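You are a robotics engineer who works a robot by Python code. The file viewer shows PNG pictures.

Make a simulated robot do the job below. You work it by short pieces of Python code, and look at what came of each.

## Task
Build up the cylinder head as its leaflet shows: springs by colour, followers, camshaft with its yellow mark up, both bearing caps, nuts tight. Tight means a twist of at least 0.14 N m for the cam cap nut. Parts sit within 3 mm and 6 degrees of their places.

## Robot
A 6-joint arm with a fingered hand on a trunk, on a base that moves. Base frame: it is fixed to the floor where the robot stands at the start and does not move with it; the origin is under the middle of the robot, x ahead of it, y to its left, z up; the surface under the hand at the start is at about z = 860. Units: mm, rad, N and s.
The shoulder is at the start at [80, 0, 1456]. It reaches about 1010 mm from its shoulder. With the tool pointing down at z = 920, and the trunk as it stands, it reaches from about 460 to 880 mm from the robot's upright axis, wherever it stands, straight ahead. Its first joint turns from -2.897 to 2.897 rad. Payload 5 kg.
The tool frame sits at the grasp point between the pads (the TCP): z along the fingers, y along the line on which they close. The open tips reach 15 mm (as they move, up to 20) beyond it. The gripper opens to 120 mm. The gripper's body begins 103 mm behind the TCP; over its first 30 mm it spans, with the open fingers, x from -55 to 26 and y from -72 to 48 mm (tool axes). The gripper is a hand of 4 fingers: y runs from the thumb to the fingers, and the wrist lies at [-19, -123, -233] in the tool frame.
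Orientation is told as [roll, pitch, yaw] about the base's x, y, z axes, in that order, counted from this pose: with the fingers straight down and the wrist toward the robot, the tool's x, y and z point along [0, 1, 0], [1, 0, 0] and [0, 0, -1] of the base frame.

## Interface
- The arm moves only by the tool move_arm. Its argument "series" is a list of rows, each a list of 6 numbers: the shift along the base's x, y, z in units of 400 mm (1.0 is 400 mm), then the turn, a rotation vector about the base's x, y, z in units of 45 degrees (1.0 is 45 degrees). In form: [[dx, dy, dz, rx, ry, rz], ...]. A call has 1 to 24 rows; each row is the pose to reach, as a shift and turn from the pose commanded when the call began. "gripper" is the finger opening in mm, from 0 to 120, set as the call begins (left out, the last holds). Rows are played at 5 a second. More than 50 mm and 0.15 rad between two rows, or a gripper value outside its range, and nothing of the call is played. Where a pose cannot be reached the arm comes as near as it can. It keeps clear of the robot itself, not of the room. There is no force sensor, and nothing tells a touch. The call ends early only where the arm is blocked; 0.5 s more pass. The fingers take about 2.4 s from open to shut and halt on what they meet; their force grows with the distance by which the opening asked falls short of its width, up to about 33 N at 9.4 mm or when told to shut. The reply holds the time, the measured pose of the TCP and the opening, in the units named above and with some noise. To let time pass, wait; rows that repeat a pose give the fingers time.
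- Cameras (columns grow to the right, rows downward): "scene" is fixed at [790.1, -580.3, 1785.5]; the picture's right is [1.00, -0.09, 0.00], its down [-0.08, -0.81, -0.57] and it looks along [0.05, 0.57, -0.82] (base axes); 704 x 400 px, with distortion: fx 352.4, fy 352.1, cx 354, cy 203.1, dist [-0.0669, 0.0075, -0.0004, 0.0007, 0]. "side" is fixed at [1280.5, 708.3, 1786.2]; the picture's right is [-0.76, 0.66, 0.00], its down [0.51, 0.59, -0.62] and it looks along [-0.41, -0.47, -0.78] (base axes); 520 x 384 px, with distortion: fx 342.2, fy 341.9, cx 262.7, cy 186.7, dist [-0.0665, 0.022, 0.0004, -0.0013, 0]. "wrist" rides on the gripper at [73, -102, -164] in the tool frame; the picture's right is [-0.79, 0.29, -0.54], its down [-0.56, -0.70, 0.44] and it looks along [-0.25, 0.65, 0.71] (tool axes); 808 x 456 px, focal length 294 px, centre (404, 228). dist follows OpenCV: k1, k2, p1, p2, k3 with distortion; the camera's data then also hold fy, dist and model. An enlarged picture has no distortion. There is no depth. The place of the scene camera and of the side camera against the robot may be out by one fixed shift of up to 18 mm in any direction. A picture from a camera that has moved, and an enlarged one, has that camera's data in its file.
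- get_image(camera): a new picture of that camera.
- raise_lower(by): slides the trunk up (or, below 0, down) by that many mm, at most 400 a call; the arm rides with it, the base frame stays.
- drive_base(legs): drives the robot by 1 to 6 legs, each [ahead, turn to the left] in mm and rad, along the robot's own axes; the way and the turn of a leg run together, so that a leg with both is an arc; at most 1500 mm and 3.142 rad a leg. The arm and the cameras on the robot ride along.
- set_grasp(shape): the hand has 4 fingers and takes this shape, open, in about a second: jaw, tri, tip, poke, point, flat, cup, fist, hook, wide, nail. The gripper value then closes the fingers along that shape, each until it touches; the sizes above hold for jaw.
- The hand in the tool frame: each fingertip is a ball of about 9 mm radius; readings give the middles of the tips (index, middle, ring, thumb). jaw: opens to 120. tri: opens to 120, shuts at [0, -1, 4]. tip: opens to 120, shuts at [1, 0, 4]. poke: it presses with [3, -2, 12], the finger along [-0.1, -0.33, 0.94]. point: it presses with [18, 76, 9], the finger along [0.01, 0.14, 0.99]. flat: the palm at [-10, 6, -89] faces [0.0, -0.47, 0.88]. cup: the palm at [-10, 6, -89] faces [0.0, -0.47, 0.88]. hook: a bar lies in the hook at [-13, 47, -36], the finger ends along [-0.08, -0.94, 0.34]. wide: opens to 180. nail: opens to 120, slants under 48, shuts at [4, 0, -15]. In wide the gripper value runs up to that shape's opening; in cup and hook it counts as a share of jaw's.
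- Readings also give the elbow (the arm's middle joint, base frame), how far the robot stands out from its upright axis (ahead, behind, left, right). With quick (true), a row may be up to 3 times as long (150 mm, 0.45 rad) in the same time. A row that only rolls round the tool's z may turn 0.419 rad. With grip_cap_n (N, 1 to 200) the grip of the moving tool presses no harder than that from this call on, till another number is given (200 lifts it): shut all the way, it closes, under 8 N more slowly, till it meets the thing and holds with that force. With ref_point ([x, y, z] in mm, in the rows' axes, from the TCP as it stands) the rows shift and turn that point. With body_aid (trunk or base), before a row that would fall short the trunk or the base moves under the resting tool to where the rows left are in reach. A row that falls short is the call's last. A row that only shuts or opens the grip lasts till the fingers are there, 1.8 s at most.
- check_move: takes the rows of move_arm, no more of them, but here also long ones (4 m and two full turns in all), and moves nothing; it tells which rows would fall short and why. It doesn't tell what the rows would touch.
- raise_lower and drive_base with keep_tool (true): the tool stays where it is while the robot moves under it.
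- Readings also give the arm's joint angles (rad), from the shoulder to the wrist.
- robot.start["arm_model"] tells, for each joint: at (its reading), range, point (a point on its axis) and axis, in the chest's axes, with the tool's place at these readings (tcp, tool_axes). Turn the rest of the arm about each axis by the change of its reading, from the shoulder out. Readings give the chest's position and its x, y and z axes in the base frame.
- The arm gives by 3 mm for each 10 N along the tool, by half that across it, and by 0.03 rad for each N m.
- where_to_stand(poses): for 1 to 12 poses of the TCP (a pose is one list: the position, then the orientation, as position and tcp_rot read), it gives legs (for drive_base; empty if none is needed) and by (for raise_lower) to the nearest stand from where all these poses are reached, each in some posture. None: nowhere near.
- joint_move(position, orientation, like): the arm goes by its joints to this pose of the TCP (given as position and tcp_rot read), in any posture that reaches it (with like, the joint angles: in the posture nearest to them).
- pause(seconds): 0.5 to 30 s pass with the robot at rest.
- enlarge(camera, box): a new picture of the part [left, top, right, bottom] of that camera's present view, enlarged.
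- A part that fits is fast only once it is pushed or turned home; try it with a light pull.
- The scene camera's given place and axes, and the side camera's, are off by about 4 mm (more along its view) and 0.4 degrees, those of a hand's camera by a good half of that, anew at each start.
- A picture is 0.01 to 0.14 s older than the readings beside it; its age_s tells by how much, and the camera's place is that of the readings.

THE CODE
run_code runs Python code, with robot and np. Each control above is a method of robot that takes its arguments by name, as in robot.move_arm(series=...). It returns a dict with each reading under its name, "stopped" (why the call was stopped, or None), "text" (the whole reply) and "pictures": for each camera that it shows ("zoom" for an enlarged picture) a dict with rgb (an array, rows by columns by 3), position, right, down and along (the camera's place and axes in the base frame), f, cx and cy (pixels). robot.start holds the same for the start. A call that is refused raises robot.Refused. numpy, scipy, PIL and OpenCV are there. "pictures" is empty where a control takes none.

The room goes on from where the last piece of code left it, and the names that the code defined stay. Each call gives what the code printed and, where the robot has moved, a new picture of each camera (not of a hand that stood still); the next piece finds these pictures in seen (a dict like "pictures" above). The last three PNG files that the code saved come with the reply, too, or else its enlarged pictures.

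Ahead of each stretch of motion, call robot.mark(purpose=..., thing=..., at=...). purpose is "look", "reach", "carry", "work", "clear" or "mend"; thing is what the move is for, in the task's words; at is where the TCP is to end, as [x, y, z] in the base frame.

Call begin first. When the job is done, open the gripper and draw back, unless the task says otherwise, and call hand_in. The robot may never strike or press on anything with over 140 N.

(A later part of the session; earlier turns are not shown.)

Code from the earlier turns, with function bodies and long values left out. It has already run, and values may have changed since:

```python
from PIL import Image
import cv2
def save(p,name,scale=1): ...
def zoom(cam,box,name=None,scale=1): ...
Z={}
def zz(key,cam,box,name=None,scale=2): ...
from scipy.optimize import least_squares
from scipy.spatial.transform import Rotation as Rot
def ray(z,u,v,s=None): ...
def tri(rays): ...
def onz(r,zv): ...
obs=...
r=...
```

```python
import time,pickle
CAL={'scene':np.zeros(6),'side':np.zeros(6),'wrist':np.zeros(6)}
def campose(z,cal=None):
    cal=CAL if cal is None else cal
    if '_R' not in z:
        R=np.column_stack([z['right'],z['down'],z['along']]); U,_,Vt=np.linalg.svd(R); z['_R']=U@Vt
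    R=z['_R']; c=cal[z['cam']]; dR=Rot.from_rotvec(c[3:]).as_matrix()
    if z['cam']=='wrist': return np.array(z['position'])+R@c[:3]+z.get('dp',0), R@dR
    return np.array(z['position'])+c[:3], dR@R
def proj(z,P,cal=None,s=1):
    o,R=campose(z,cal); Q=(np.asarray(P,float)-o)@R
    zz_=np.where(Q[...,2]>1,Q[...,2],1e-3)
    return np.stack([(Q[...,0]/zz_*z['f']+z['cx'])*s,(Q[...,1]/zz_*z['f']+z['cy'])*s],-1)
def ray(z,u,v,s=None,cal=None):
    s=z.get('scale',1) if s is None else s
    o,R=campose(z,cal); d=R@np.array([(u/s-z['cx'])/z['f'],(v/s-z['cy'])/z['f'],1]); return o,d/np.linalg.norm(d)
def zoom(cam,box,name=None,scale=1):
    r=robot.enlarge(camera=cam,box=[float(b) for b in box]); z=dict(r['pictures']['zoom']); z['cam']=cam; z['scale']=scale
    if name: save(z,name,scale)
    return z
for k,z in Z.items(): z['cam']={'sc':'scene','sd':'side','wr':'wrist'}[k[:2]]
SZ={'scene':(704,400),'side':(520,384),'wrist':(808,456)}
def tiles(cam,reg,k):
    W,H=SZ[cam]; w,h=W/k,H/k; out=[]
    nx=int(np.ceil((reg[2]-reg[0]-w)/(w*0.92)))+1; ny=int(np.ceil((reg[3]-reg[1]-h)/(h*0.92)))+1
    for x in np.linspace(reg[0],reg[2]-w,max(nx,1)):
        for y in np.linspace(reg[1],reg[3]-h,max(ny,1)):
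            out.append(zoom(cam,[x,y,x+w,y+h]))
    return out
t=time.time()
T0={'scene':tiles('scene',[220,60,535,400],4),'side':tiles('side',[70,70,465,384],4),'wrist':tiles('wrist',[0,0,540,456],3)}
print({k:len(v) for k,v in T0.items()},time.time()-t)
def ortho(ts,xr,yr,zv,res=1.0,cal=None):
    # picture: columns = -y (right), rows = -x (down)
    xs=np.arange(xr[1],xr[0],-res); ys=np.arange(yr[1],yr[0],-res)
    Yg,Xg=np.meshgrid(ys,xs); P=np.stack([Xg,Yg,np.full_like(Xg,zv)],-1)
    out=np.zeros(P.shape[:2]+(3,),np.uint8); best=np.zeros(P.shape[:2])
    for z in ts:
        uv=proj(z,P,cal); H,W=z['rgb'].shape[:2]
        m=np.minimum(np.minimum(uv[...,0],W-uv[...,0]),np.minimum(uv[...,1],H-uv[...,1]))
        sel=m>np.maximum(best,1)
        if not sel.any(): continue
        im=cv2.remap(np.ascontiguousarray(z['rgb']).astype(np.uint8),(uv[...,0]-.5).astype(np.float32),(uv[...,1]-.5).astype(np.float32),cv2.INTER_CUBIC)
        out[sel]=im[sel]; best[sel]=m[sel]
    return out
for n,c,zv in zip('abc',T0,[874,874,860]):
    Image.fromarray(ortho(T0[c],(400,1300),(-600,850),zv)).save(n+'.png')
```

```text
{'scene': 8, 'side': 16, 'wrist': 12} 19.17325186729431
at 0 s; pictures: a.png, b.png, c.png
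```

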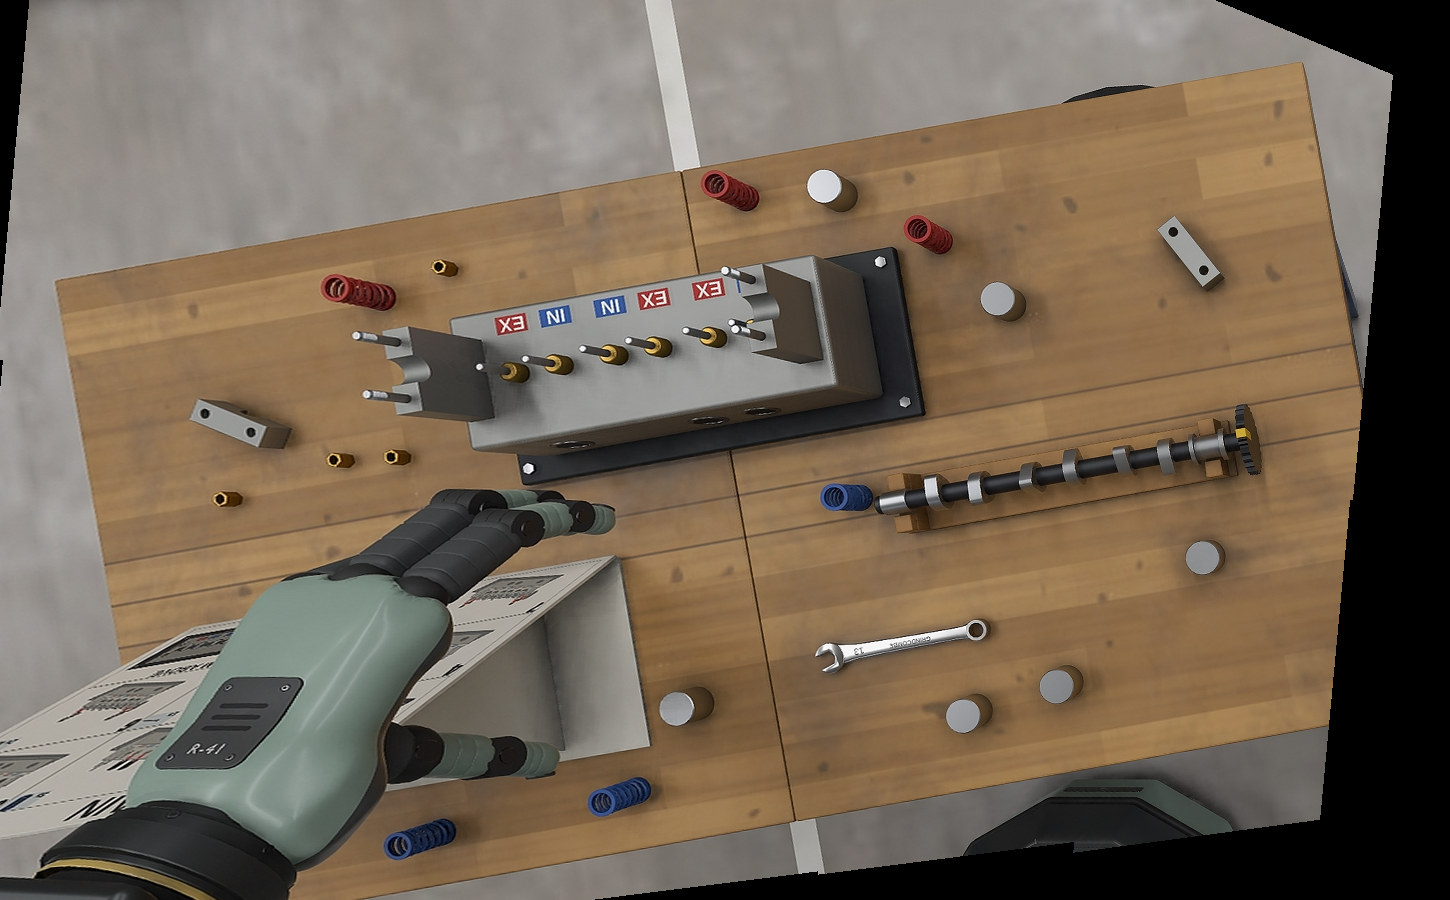

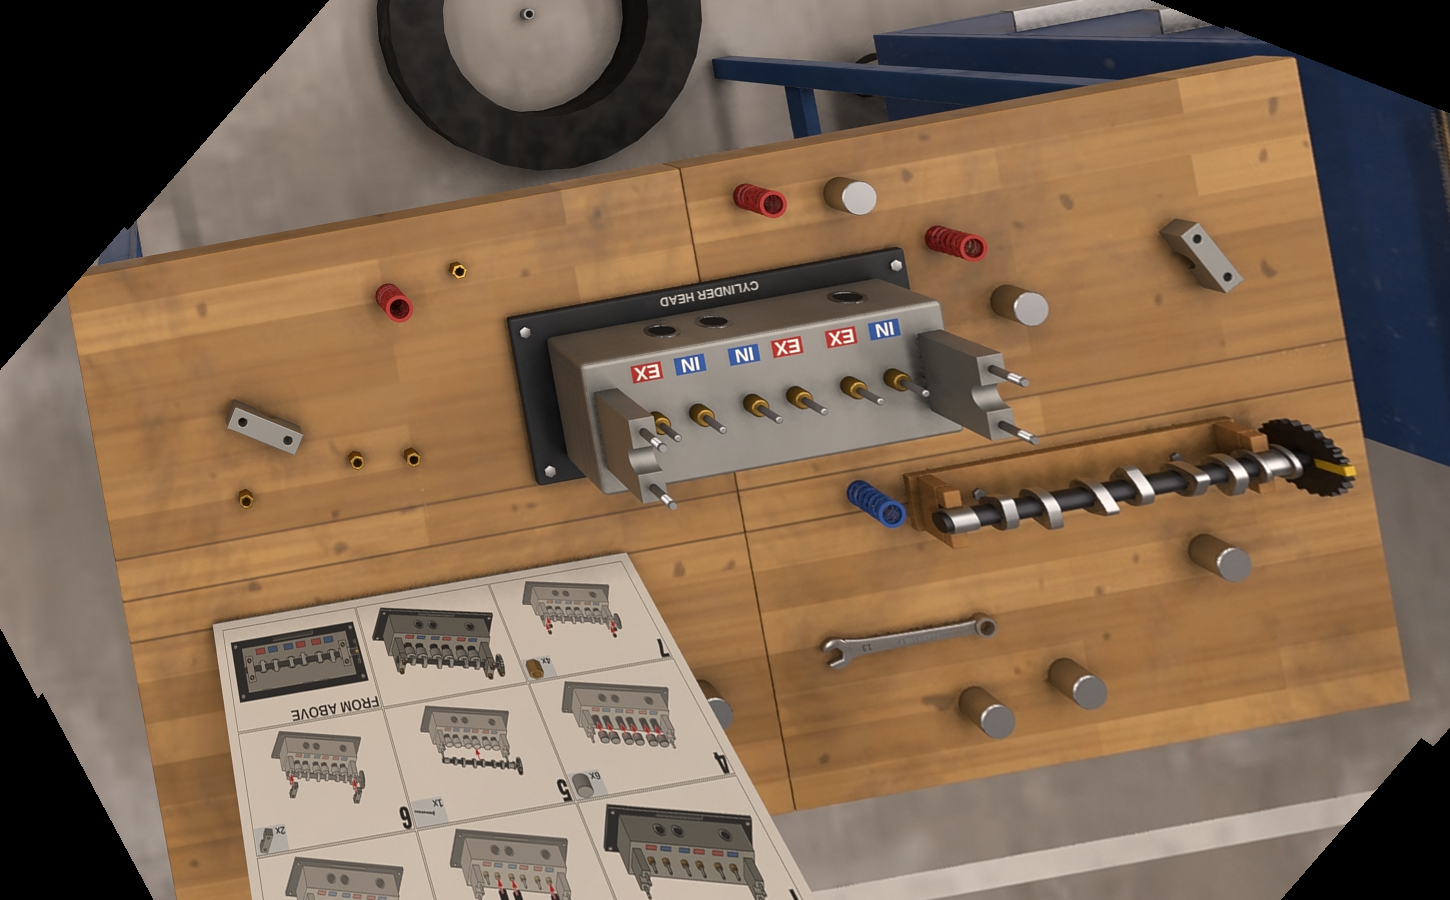

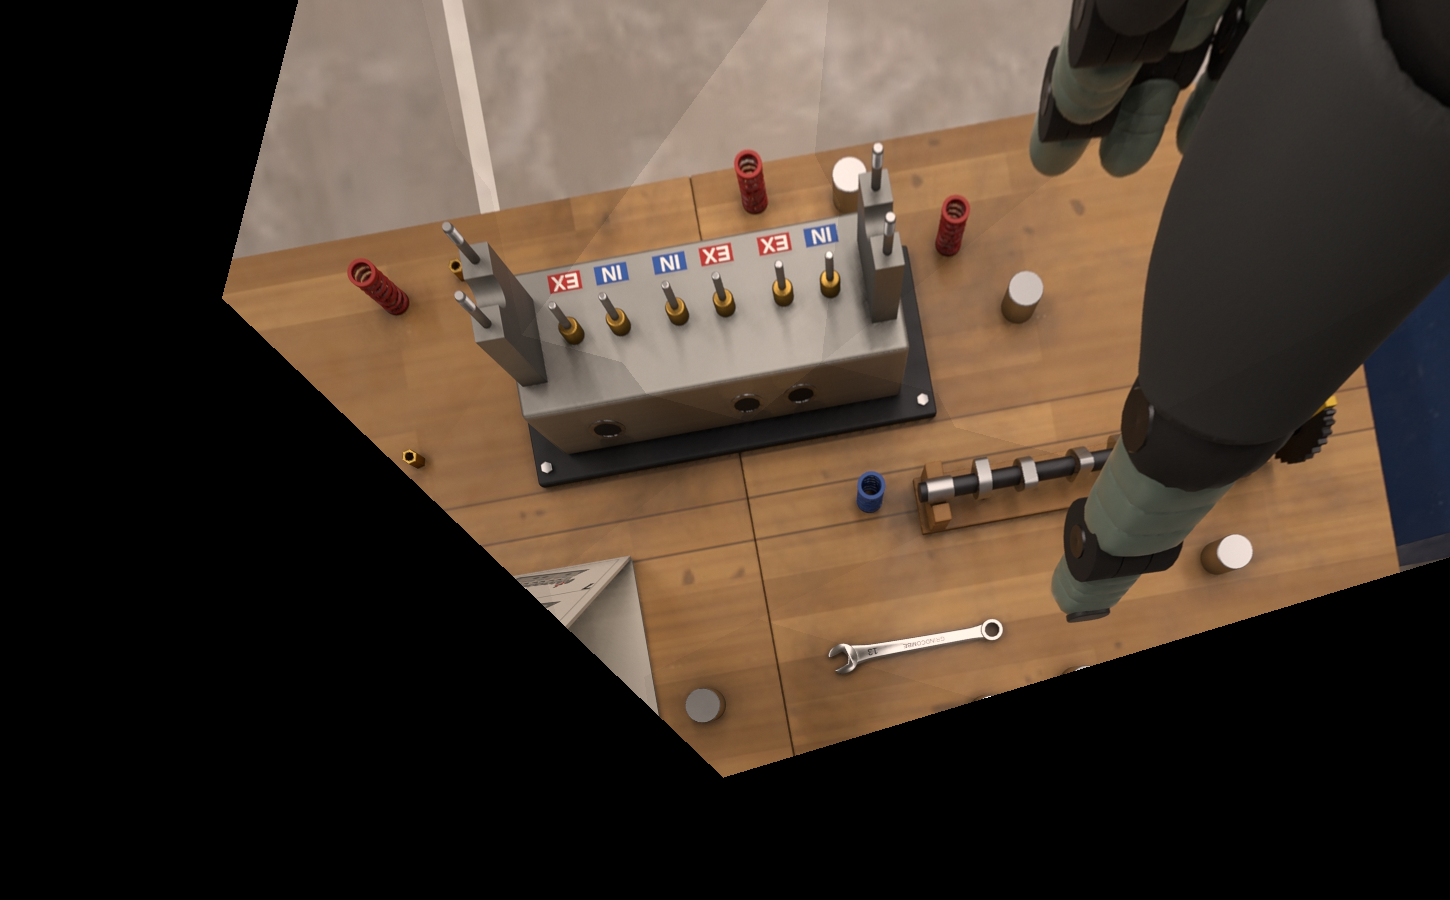

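```python
def mkobs(z,P):   # observation as a direction in the camera frame, from a 3D point under present calibration
    o,R=campose(z); d=R.T@(np.asarray(P,float)-o); return (z,d/np.linalg.norm(d))
def pxobs(z,u,v,s=None):
    s=z.get('scale',1) if s is None else s
    d=np.array([(u/s-z['cx'])/z['f'],(v/s-z['cy'])/z['f'],1]); return (z,d/np.linalg.norm(d))
OBS={}  # name -> dict(obs=[...], plane=bool, sig)
for k,o in obs.items(): OBS[k]=dict(obs=[pxobs(Z[c],u,v) for c,u,v in o],plane=False,sig=0.7)
kn=[((676,576),(679,568),(687,577)),((729,571),(731,565),(739,573)),((1070,204),(1066,201),(1077,207)),((908,178),(906,176),(916,182)),((824,767),(824,759),None),((1273,273),(1268,268),None),((193,310),(201,309),None),((245,591),(253,585),None),((1103,597),(1099,588),None),((1278,108),(1273,104),None),((515,270),(525,273),None)]
for i,k in enumerate(kn):
    OBS['K%d'%i]=dict(obs=[mkobs(T0[c][0],[1300-p[1],850-p[0],zv]) for c,zv,p in zip(T0,[874,874,860],k) if p],plane=True,sig=1.0)
ZT=860.
def obsray(ob,cal=None):
    o,R=campose(ob[0],cal); return o,R@ob[1]
def BA(ztprior=(860,1.5),verbose=True):
    global ZT
    names=list(OBS); pts={}
    zs=[];zi={};I=[];J=[];D=[];S=[]
    for i,n in enumerate(names):
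        for z,d in OBS[n]['obs']:
            key=(z['cam'],tuple(z['position']),tuple(z['right']))
            if key not in zi: zi[key]=len(zs); zs.append(z)
            I.append(i);J.append(zi[key]);D.append(d);S.append(OBS[n]['sig'])
    I=np.array(I);J=np.array(J);D=np.array(D);S=np.array(S)
    pl=np.array([OBS[n]['plane'] for n in names])
    fixed={i:np.array(OBS[n]['fix']) for i,n in enumerate(names) if 'fix' in OBS[n]}
    def solve(x):
        cal={'scene':x[0:6],'side':x[6:12],'wrist':x[12:18]}; zt=x[21]
        cp=[campose(z,cal) for z in zs]; O=np.array([c[0] for c in cp])[J]; Rm=np.array([c[1] for c in cp])[J]
        d=np.einsum('nij,nj->ni',Rm,D); M=(np.eye(3)-d[:,:,None]*d[:,None,:])
        A=np.zeros((len(names),3,3)); b=np.zeros((len(names),3))
        np.add.at(A,I,M); np.add.at(b,I,np.einsum('nij,nj->ni',M,O))
        A[pl,2,2]+=1e4; b[pl,2]+=1e4*zt
        P=np.linalg.solve(A,b[...,None])[...,0]
        for i,p in fixed.items(): P[i]=p
        return P,np.einsum('nij,nj->ni',M,P[I]-O)
    def res(x):
        P,e=solve(x); e=e/S[:,None]; n=np.linalg.norm(e,axis=1,keepdims=True); e=e/np.sqrt(np.maximum(1,n/2))
        sh=x[18:21]
        pr=[(x[0:3]-sh)/3,x[3:6]/0.005,(x[6:9]-sh)/3,x[9:12]/0.005,x[12:15]/1.6,x[15:18]/0.003,sh/10,[(x[21]-ztprior[0])/ztprior[1]]]
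        return np.concatenate([e.ravel()]+pr)
    x0=np.concatenate([CAL['scene'],CAL['side'],CAL['wrist'],(CAL['scene'][:3]+CAL['side'][:3])/2,[ZT]])
    s=least_squares(res,x0,x_scale=np.array([1,1,1,.001,.001,.001]*3+[1,1,1,1])); x=s.x
    CAL['scene']=x[0:6];CAL['side']=x[6:12];CAL['wrist']=x[12:18];ZT=x[21]
    P,e=solve(x); en=np.linalg.norm(e,axis=1)
    sd=np.sqrt(np.diag(np.linalg.inv(s.jac.T@s.jac)))
    if verbose:
        for j,c in enumerate(CAL): print(c,np.round(CAL[c][:3],2),np.round(np.degrees(CAL[c][3:]),3),'sd',np.round(sd[6*j:6*j+3],2),np.round(np.degrees(sd[6*j+3:6*j+6]),3))
        print('zt %.2f +- %.2f rms %.2f n %d'%(ZT,sd[21],np.sqrt((en**2).mean()),len(en)))
    return {n:P[i] for i,n in enumerate(names)},{n:en[I==i] for i,n in enumerate(names)}
PT,ER=BA()
np.set_printoptions(suppress=True,linewidth=150)
for n in PT: print(n,np.round(PT[n],1),np.round(ER[n],1))
```

```text
scene [ -1.61  -2.27 -14.59] [-0.255 -0.098  0.17 ] sd [2.78 2.63 2.58] [0.081 0.118 0.114]
side [-0.18 -3.   -9.92] [-0.045  0.226  0.003] sd [3.09 2.96 3.16] [0.103 0.101 0.118]
wrist [ 0.2  -0.25 -0.32] [ 0.048 -0.058  0.064] sd [1.52 1.54 1.48] [0.127 0.119 0.118]
zt 859.87 +- 1.33 rms 0.61 n 91
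v1 [950.3  19.  980.4] [0.3 0.2 0.1]
v2 [943.1  58.5 979.7] [0.2 0.2 0.2]
v3 [934.1 107.3 980.3] [0.5 0.3 0.5]
v4 [926.8 147.2 980.5] [0.2 0.2 0.3]
v5 [918.1 196.2 980.5] [0.3 0.2 0.4]
v6 [911.  235.6 980.3] [0.6 0.2 0.5]
An [ 933.7  -24.1 1033. ] [0.1 0.2 0.3]
Af [ 981.2  -15.8 1033.3] [0.1 0.2 0.2]
Bn [ 880.5  270.9 1033.1] [0.3 0.3 0.1]
Bf [ 927.6  279.3 1033.2] [0.2 0.2 0.2]
bolt_Bn [828.5 298.9 873.8] [0.4 0.2 0.3]
bolt_An [895.  -69.3 873.9] [0.1 0.1]
bolt_Af [1032.7  -44.4  873.3] [0.3 0.3]
red1 [1098.2   97.1  900.7] [0.2 0.4 0.5]
red2 [1056.8  -95.6  900.7] [0.4 0.6 0.5]
fol1 [1102.2    3.4  886.1] [0.3 0.3 0.4]
fol2 [ 993.6 -165.1  885.6] [0.4 0.3 0.5]
blue1 [800.9 -17.7 901.5] [0.1 0.1]
fol3 [ 589.4 -133.8  886.9] [0.2 0.2]
fol4 [ 618.  -223.3  886.7] [0.5 0.5]
fol5 [ 743.4 -364.7  886.1] [0.2 0.2]
cap1a [1023.8 -364.4  880.5] [0. 0.]
cap1b [1061.1 -333.7  880.1] [0.2 0.2]
ring [ 670.9 -137.8  869.6] [0.7 0.7]
mark [ 859.8 -411.3  935.4] [0.2 0.2]
K0 [723.1 163.8 859.9] [1.2 1.1 0.5]
K1 [727.3 111.6 859.9] [0.2 0.7 0.5]
K2 [1094.  -226.   859.9] [0.3 0.4 0.4]
K3 [1119.3  -64.7  859.9] [0.3 0.3 0.5]
K4 [531.7  16.7 859.9] [0.5 0.5]
K5 [1026.5 -428.9  859.9] [0.2 0.3]
K6 [985.3 644.6 859.9] [0.6 0.4]
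K7 [706.4 592.  859.9] [0.8 0.8]
K8 [ 702.9 -260.5  859.9] [0.7 0.8]
K9 [1191.5 -433.3  859.9] [0.2 0.3]
K10 [1023.8  321.2  859.9] [3.4 2.8]
at 0 s; pictures: none, as the robot has not moved
```

```python
del OBS['K10']
from PIL import ImageDraw
def fullpx(cam,P,base=None):
    p=dict(base if base is not None else robot.start['pictures'][cam]); p['cam']=cam
    o,R=campose(p); Q=R.T@(np.asarray(P,float)-o); x,y=Q[0]/Q[2],Q[1]/Q[2]
    if 'dist' in p:
        k1,k2,p1,p2,k3=p['dist']; r2=x*x+y*y; g=1+k1*r2+k2*r2*r2
        x,y=x*g+2*p1*x*y+p2*(r2+2*x*x),y*g+p1*(r2+2*y*y)+2*p2*x*y
    return x*p['f']+p['cx'],y*p.get('fy',p['f'])+p['cy']
def look(cam,P,k=6):
    base=robot.get_image(camera='wrist')['pictures']['wrist'] if cam=='wrist' else None
    u,v=fullpx(cam,P,base); W,H=SZ[cam]; w,h=W/k,H/k
    l=min(max(u-w/2,0),W-w); t=min(max(v-h/2,0),H-h)
    return zoom(cam,[l,t,l+w,t+h])
def crop(z,P,mm=40,px=400,lines=(),grid=False,gain=1.0):
    # virtual camera aimed at P, world-up at the top; 2*mm wide at P's distance
    o,R=campose(z); P=np.asarray(P,float); a=P-o; dist=np.linalg.norm(a); a/=dist
    r=np.cross(a,[0,0,1.]); r/=np.linalg.norm(r); dn=np.cross(a,r)
    g=(np.arange(px)+.5-px/2)*2*mm/px; U,V=np.meshgrid(g,g)
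    uv=proj(z,P+U[...,None]*r+V[...,None]*dn)
    im=cv2.remap(np.ascontiguousarray(z['rgb']).astype(np.uint8),(uv[...,0]-.5).astype(np.float32),(uv[...,1]-.5).astype(np.float32),cv2.INTER_CUBIC)
    if gain!=1: im=(255*(im/255.)**(1/gain)).astype(np.uint8)
    im=np.ascontiguousarray(im); f=dist*px/(2*mm)
    def pj(Q):
        Q=np.asarray(Q,float)-o; return np.stack([Q@r/(Q@a)*f+px/2,Q@dn/(Q@a)*f+px/2],-1)
    for L in lines:
        col=(0,255,0)
        if isinstance(L,tuple): L,col=L
        q=pj(L); cv2.polylines(im,[np.round((q-.5)*16).astype(np.int32)],False,col,1,cv2.LINE_AA,4)
    def rayf(u,v):
        Q=P+(u-px/2)*2*mm/px*r+(v-px/2)*2*mm/px*dn; return o,(Q-o)/np.linalg.norm(Q-o)
    return dict(im=im,pj=pj,ray=rayf,z=z,P=P,mm=mm,px=px,r=r,dn=dn,a=a)
def circ(c,r,n=48,ph=0):
    t=np.linspace(0,2*np.pi,n+1)+ph; return np.asarray(c,float)+np.stack([r*np.cos(t),r*np.sin(t),0*t],-1)
def cross(c,s=2):
    c=np.asarray(c,float); return [np.array([c-[s,0,0],c+[s,0,0]]),np.array([c-[0,s,0],c+[0,s,0]])]
def mont(cs,name,cols=4):
    ims=[c['im'] if isinstance(c,dict) else c for c in cs]; h,w=ims[0].shape[:2]; cols=min(cols,len(ims)); rows=(len(ims)+cols-1)//cols
    M=np.zeros((rows*h,cols*w,3),np.uint8)
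    for i,im in enumerate(ims): M[i//cols*h:(i//cols+1)*h,i%cols*w:(i%cols+1)*w]=im
    Image.fromarray(M).save(name)
def best(ts,P):
    def m(z):
        u,v=proj(z,P); H,W=z['rgb'].shape[:2]; return min(u,W-u,v,H-v)
    return max(ts,key=m)
for n,o in dict(n1=[('sc_far',843,298),('sd_far',405,180)],n2=[('sc_far',832,239),('sd_far',477,239)],n3=[('sc_far',763,133),('sd_far',664,330)],n4=[('sc_far',1151,330),('sd_far',129,315)],red3=[('sc_far',1093,223),('sd_far',245,348)],cap2a=[('sc_far',864,156),('sd_far',541,346)],cap2b=[('sc_far',886,112),('sd_far',581,424)]).items():
    OBS[n]=dict(obs=[pxobs(Z[c],u,v) for c,u,v in o],plane=False,sig=0.7)
PT,ER=BA()
for n in ['n1','n2','n3','n4','red3','cap2a','cap2b']: print(n,np.round(PT[n],1),np.round(ER[n],1))
PT['blue2']=onz(ray(Z['sc_far'],268,586),901); PT['blue3']=onz(ray(Z['sc_far'],224,347),901); PT['fol6']=onz(ray(Z['sc_far'],428,675),886)
print(PT['blue2'],PT['blue3'],PT['fol6'])
cs=[]
for cam in ['scene','side']:
    for n,ls in [('red1',lambda p:[circ(p,12),circ([p[0],p[1],860],12)]),('fol2',lambda p:[circ(p,16),circ([p[0],p[1],860],16)]),('n1',lambda p:[circ(p,7.5),circ([p[0],p[1],860],7.5)]),('v4',lambda p:[circ(p,3),circ(p-[0,0,20],8),circ(p-[0,0,30],8)])]:
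        p=PT[n]; c=p-[0,0,{'red1':20,'fol2':13,'n1':6,'v4':15}[n]]; cs.append(crop(look(cam,c),c,30 if n!='n1' else 16,400,ls(p)))
mont(cs,'a.png')
```

```text
scene [ -2.44  -2.27 -14.53] [-0.251 -0.157  0.166] sd [2.75 2.61 2.55] [0.077 0.114 0.114]
side [-0.73 -3.2  -9.19] [-0.014  0.197  0.02 ] sd [3.09 2.96 3.05] [0.098 0.101 0.117]
wrist [ 0.23 -0.29 -0.35] [ 0.065 -0.063  0.068] sd [1.52 1.54 1.48] [0.126 0.119 0.118]
zt 859.82 +- 1.32 rms 0.38 n 103
n1 [839.8 433.7 872.3] [0.6 0.6]
n2 [836.3 489.8 872.4] [0.1 0.1]
n3 [797.5 600.2 872.5] [0.1 0.1]
n4 [1026.8  389.1  871.9] [0.1 0.1]
red3 [998.2 456.7 900.8] [0.2 0.2]
cap2a [862.5 561.  879.8] [0. 0.]
cap2b [880.6 605.5 879.9] [0.1 0.1]
[510.4204196  200.14884244 901.        ] [468.96546654 391.15165069 901.        ] [596.01955112 142.7005958  886.        ]
at 0 s; pictures: a.png
```

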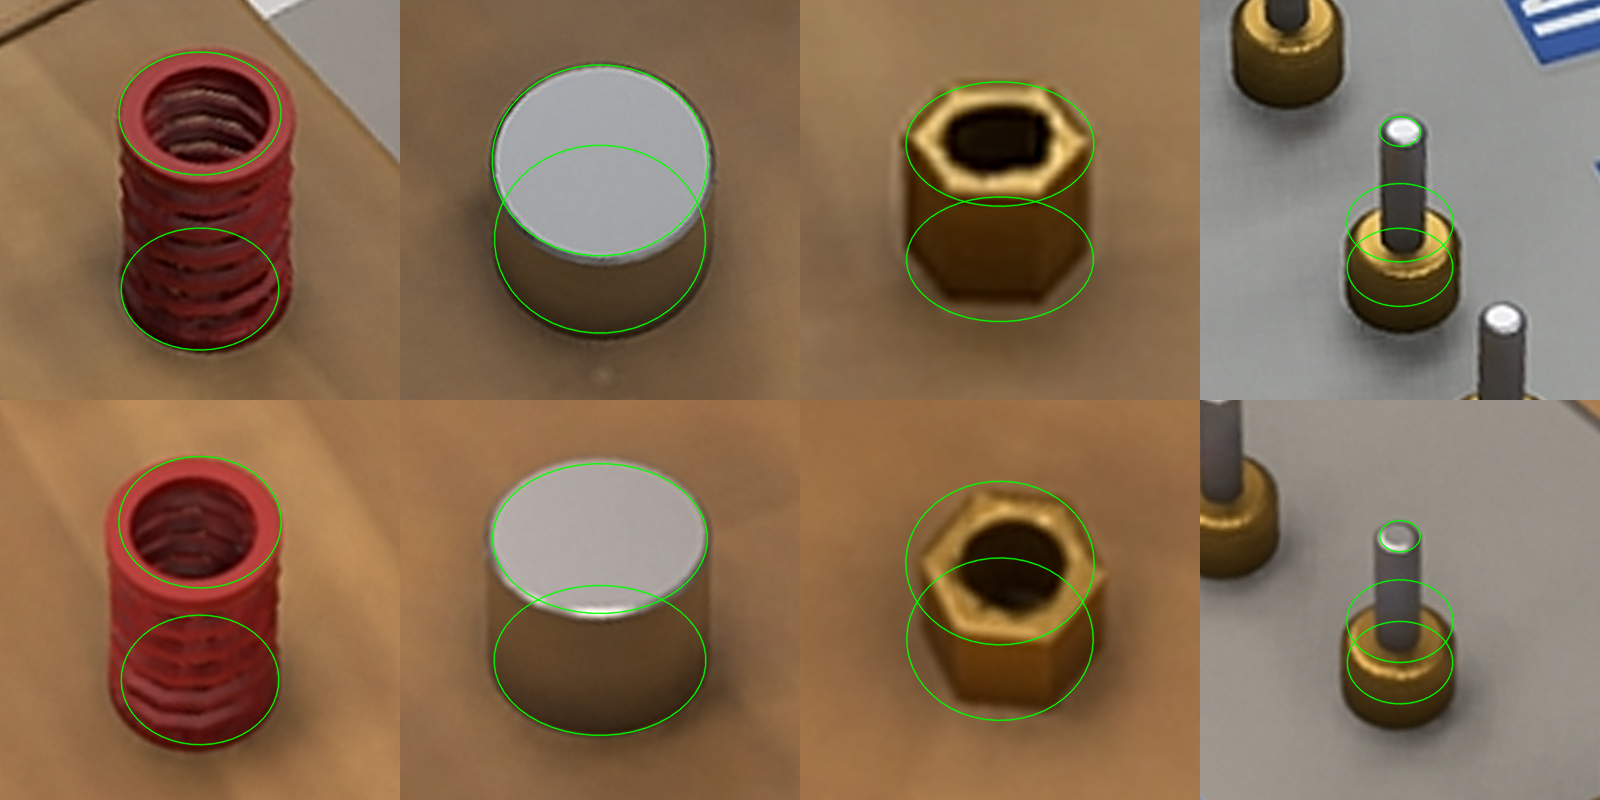

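```python
cs=[]
for cam in ['scene','side']:
    for c in [(PT['An']+PT['Af'])/2-[0,0,35],(PT['Bn']+PT['Bf'])/2-[0,0,35],(PT['cap2a']+PT['cap2b'])/2-[0,0,10]]:
        cs.append(crop(look(cam,c),c,52,520))
mont(cs,'a.png',3); C1=cs
cs=[]
for cam in ['scene','side']:
    for c in [[853,-385,905],[830,-225,905],[803,-70,900]]:
        cs.append(crop(look(cam,c,5),c,65,520,gain=1.3))
mont(cs,'b.png',3); C2=cs
zz('sd_leaf','side',[270,90,490,275],'c.png')
```

```text
sd_leaf (385, 520, 3) 689.4 15.7 201.6
at 0 s; pictures: a.png, b.png, c.png
```

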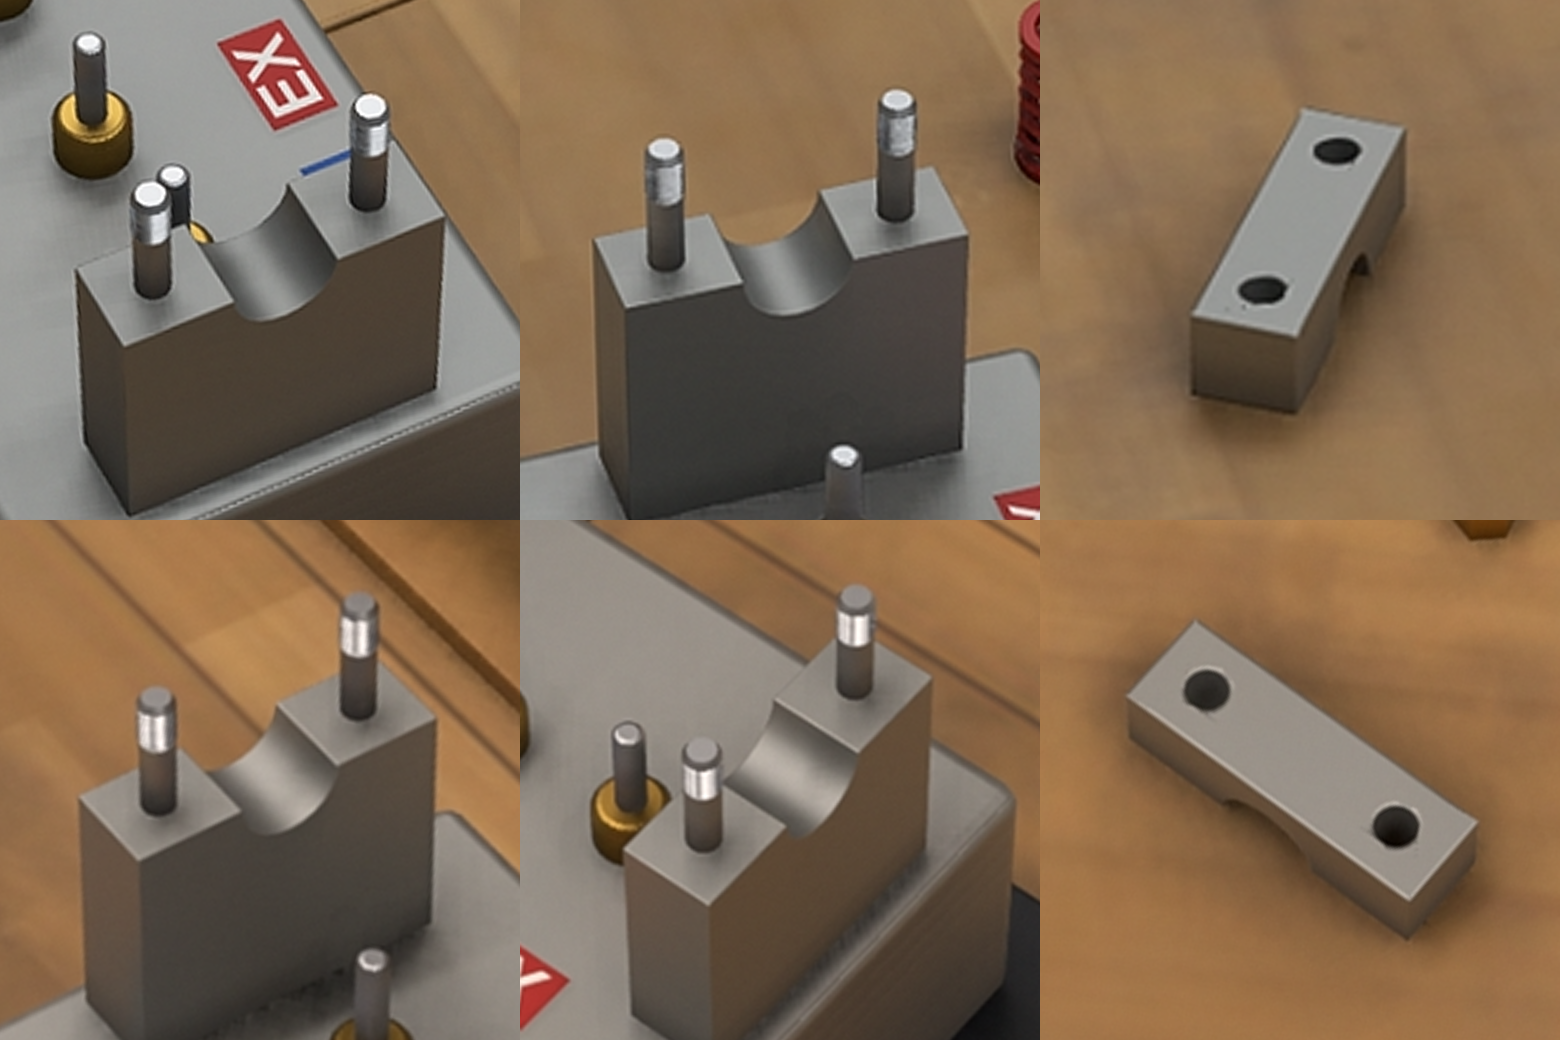

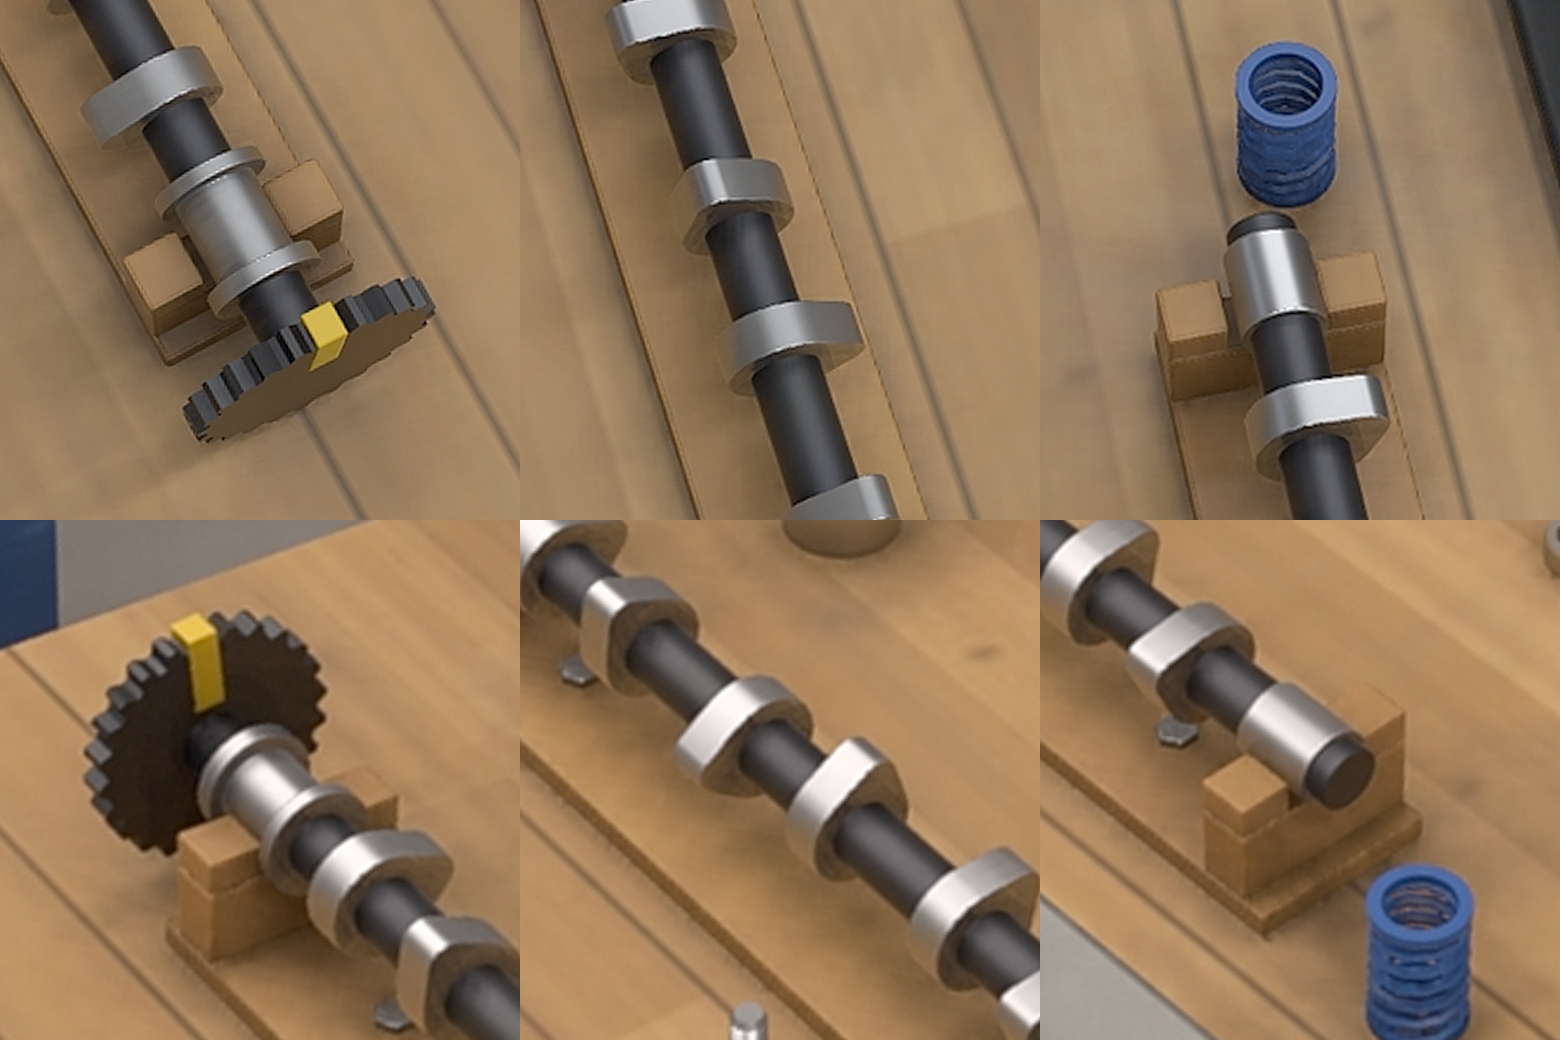

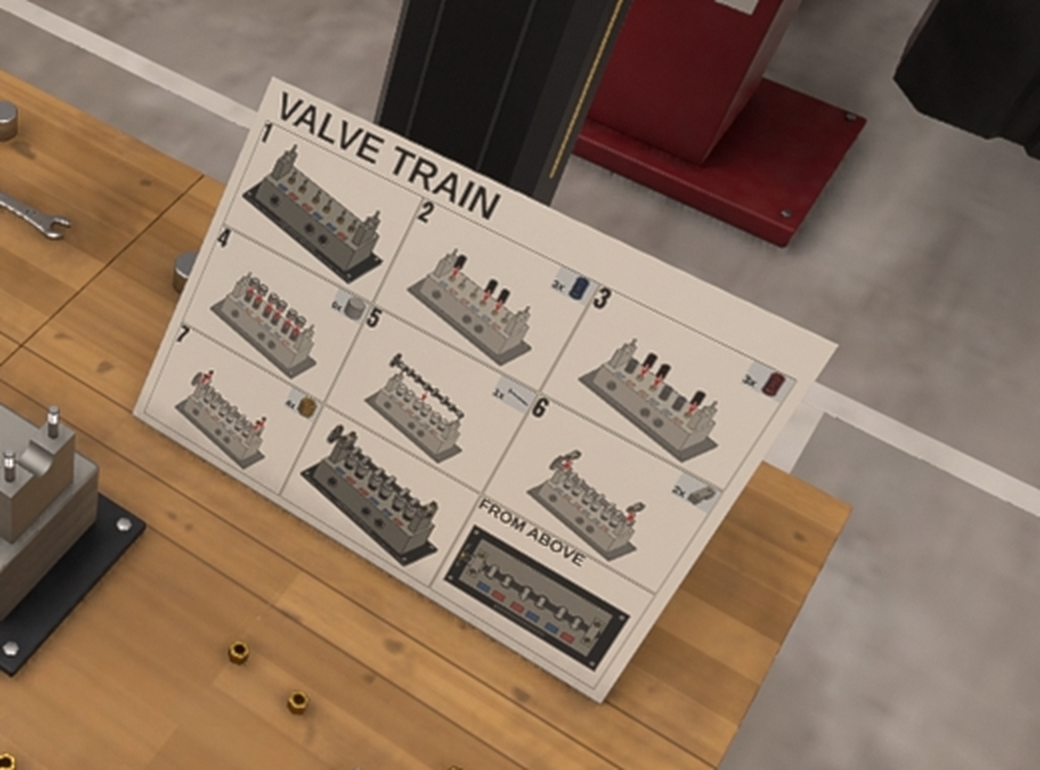

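```python
def mray(C,u,v,cols,px): 
    i=int(v//px)*cols+int(u//px); return C[i]['ray'](u%px,v%px)
def mobs(C,u,v,cols,px):
    i=int(v//px)*cols+int(u//px); o,d=C[i]['ray'](u%px,v%px); return mkobs(C[i]['z'],o+d*500)
def mt(C,pts,cols=3,px=520):
    p,e=tri([mray(C,u,v,cols,px) for u,v in pts]); return np.round(p,1),np.round(e,1)
for n,pts in dict(An=[(149,193),(359,601)],Af=[(369,104),(156,696)],Bn=[(663,149),(855,596)],Bf=[(897,99),(702,748)],v1=[(172,174),(372,959)],v6=[(843,455),(628,733)],
   tA_nm=[(126,347),(384,662)],tA_np=[(77,269),(436,719)],tA_fm=[(444,215),(80,798)],tB_np=[(594,239),(931,679)],tB_fp=[(934,168),(709,904)],tB_fm=[(968,235),(625,851)],
   cap2a=[(1262,290),(1206,689)],cap2b=[(1337,150),(1396,825)]).items(): print(n,*mt(C1,pts))
for n,pts in dict(mark=[(321,320),(194,628)],end=[(1258,228),(1345,778)]).items(): print(n,*mt(C2,pts))
L=Z['sd_leaf']
b0=onz(ray(L,133,413),862); b1=onz(ray(L,601,701),862); print('bottom',b0,b1,np.linalg.norm(b1-b0),np.degrees(np.arctan2(*(b1-b0)[[1,0]])))
u=(b1-b0)/np.linalg.norm(b1-b0)
for b,px in [(b0,(273,77)),(b1,(838,346))]:
    o,d=ray(L,*px); t=((b-o)@u)/(d@u); print('top',o+t*d)
print('base back corner',onz(ray(Z['sc_far'],363,644),861),'back foot',onz(ray(Z['sc_far'],366,530),861),onz(ray(Z['sc_far'],700,576),861))
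hd=(PT['Bn']+PT['Bf']-PT['An']-PT['Af'])/2; print(np.linalg.norm(hd),np.degrees(np.arctan2(hd[1],hd[0])))
zz('sc_leaf','scene',[215,25,335,185],'a.png')
```

```text
An [ 934.   -24.4 1034.4] [0.2 0.2]
Af [ 981.2  -15.6 1034.4] [0.2 0.2]
Bn [ 880.5  270.8 1034. ] [0.1 0.1]
Bf [ 927.7  279.4 1034.3] [0.1 0.1]
v1 [950.5  19.4 981.1] [0.2 0.2]
v6 [911.2 235.8 980.8] [0. 0.]
tA_nm [ 924.   -36.2 1003.7] [1.2 1.2]
tA_np [ 920.7  -15.9 1004.4] [0.1 0.1]
tA_fm [ 994.6  -24.  1004.4] [0. 0.]
tB_np [ 867.3  279.6 1004.5] [0.1 0.1]
tB_fp [ 937.4  292.  1004.6] [0.3 0.3]
tB_fm [ 941.2  271.3 1004.1] [0.1 0.1]
cap2a [862.3 560.9 880.1] [0.1 0.1]
cap2b [880.4 605.5 880.4] [0.2 0.2]
mark [ 860.2 -410.9  936.3] [0.3 0.3]
end [793.5 -62.3 902.6] [0.9 0.9]
bottom [739.79309263 217.32981094 862.        ] [666.58420702 632.50714491 862.        ] 421.5824469408189 100.00025695659671
top [ 591.06582575  191.10449329 1121.46209546]
top [ 543.67372769  610.83414283 1142.74522415]
base back corner [553.755814   188.54293274 861.        ] back foot [550.58984815 274.32661476 861.        ] [742.01523456 222.05829655 861.        ]
299.8273491814666 100.27508558286709
sc_leaf (397, 704, 3) 846.8 546.7 440.3
at 0 s; pictures: a.png
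```

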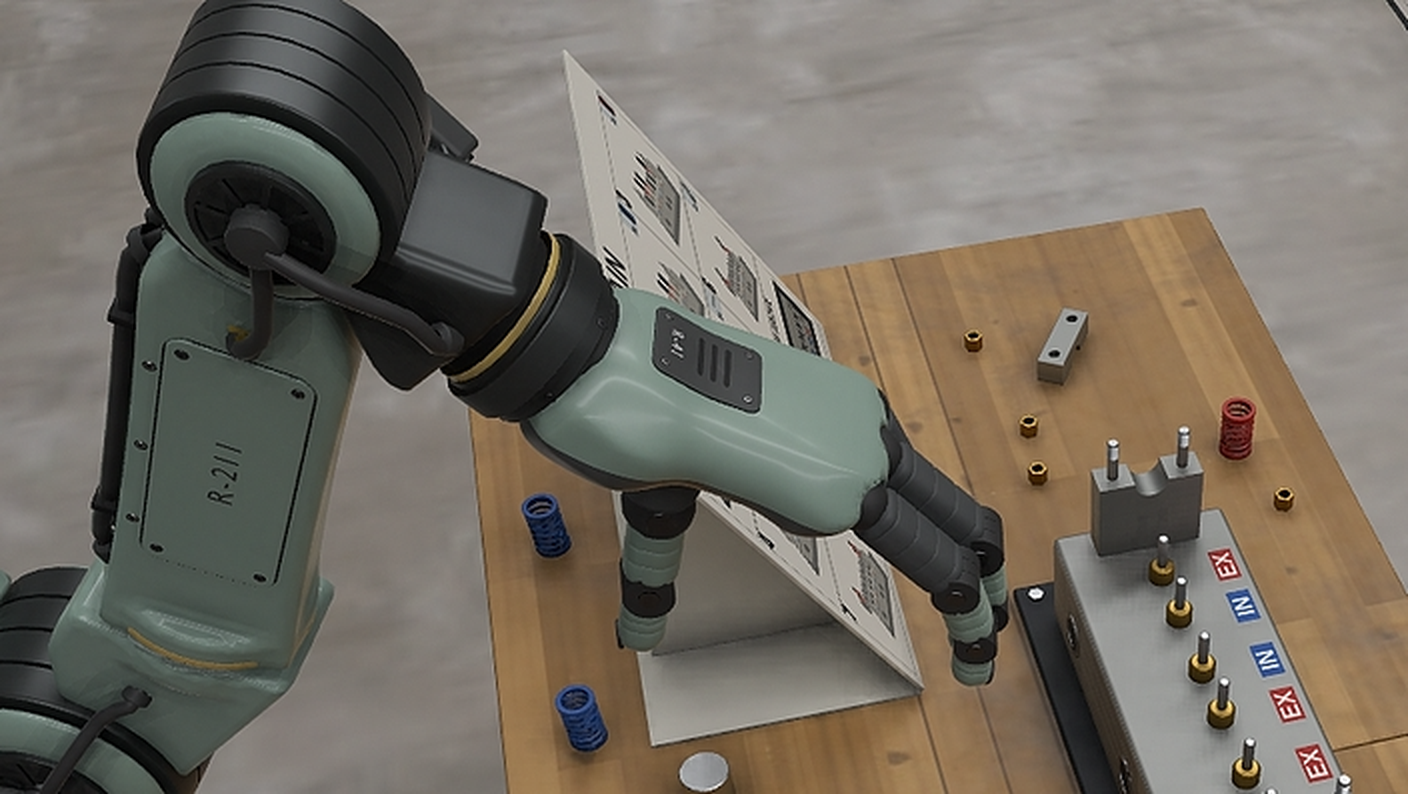

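```python
print(tri([ray(Z['sc_leaf'],565,50),ray(L,838,346)]))
zz('sd_legs','side',[60,150,260,330],'a.png')
zz('sd_rob','side',[250,0,520,200],'b.png')
zz('sc_rob','scene',[0,0,350,300],'c.png')
```

```text
(array([ 524.26406155,  608.20276923, 1125.45436691]), [0.44286585368523695, 0.4428658536855882])
sd_legs (385, 520, 3) 712.4 479.5 78.0
sd_rob (385, 520, 3) 628.7 23.5 360.0
sc_rob (397, 704, 3) 426.2 480.4 269.7
at 0 s; pictures: a.png, b.png, c.png
```

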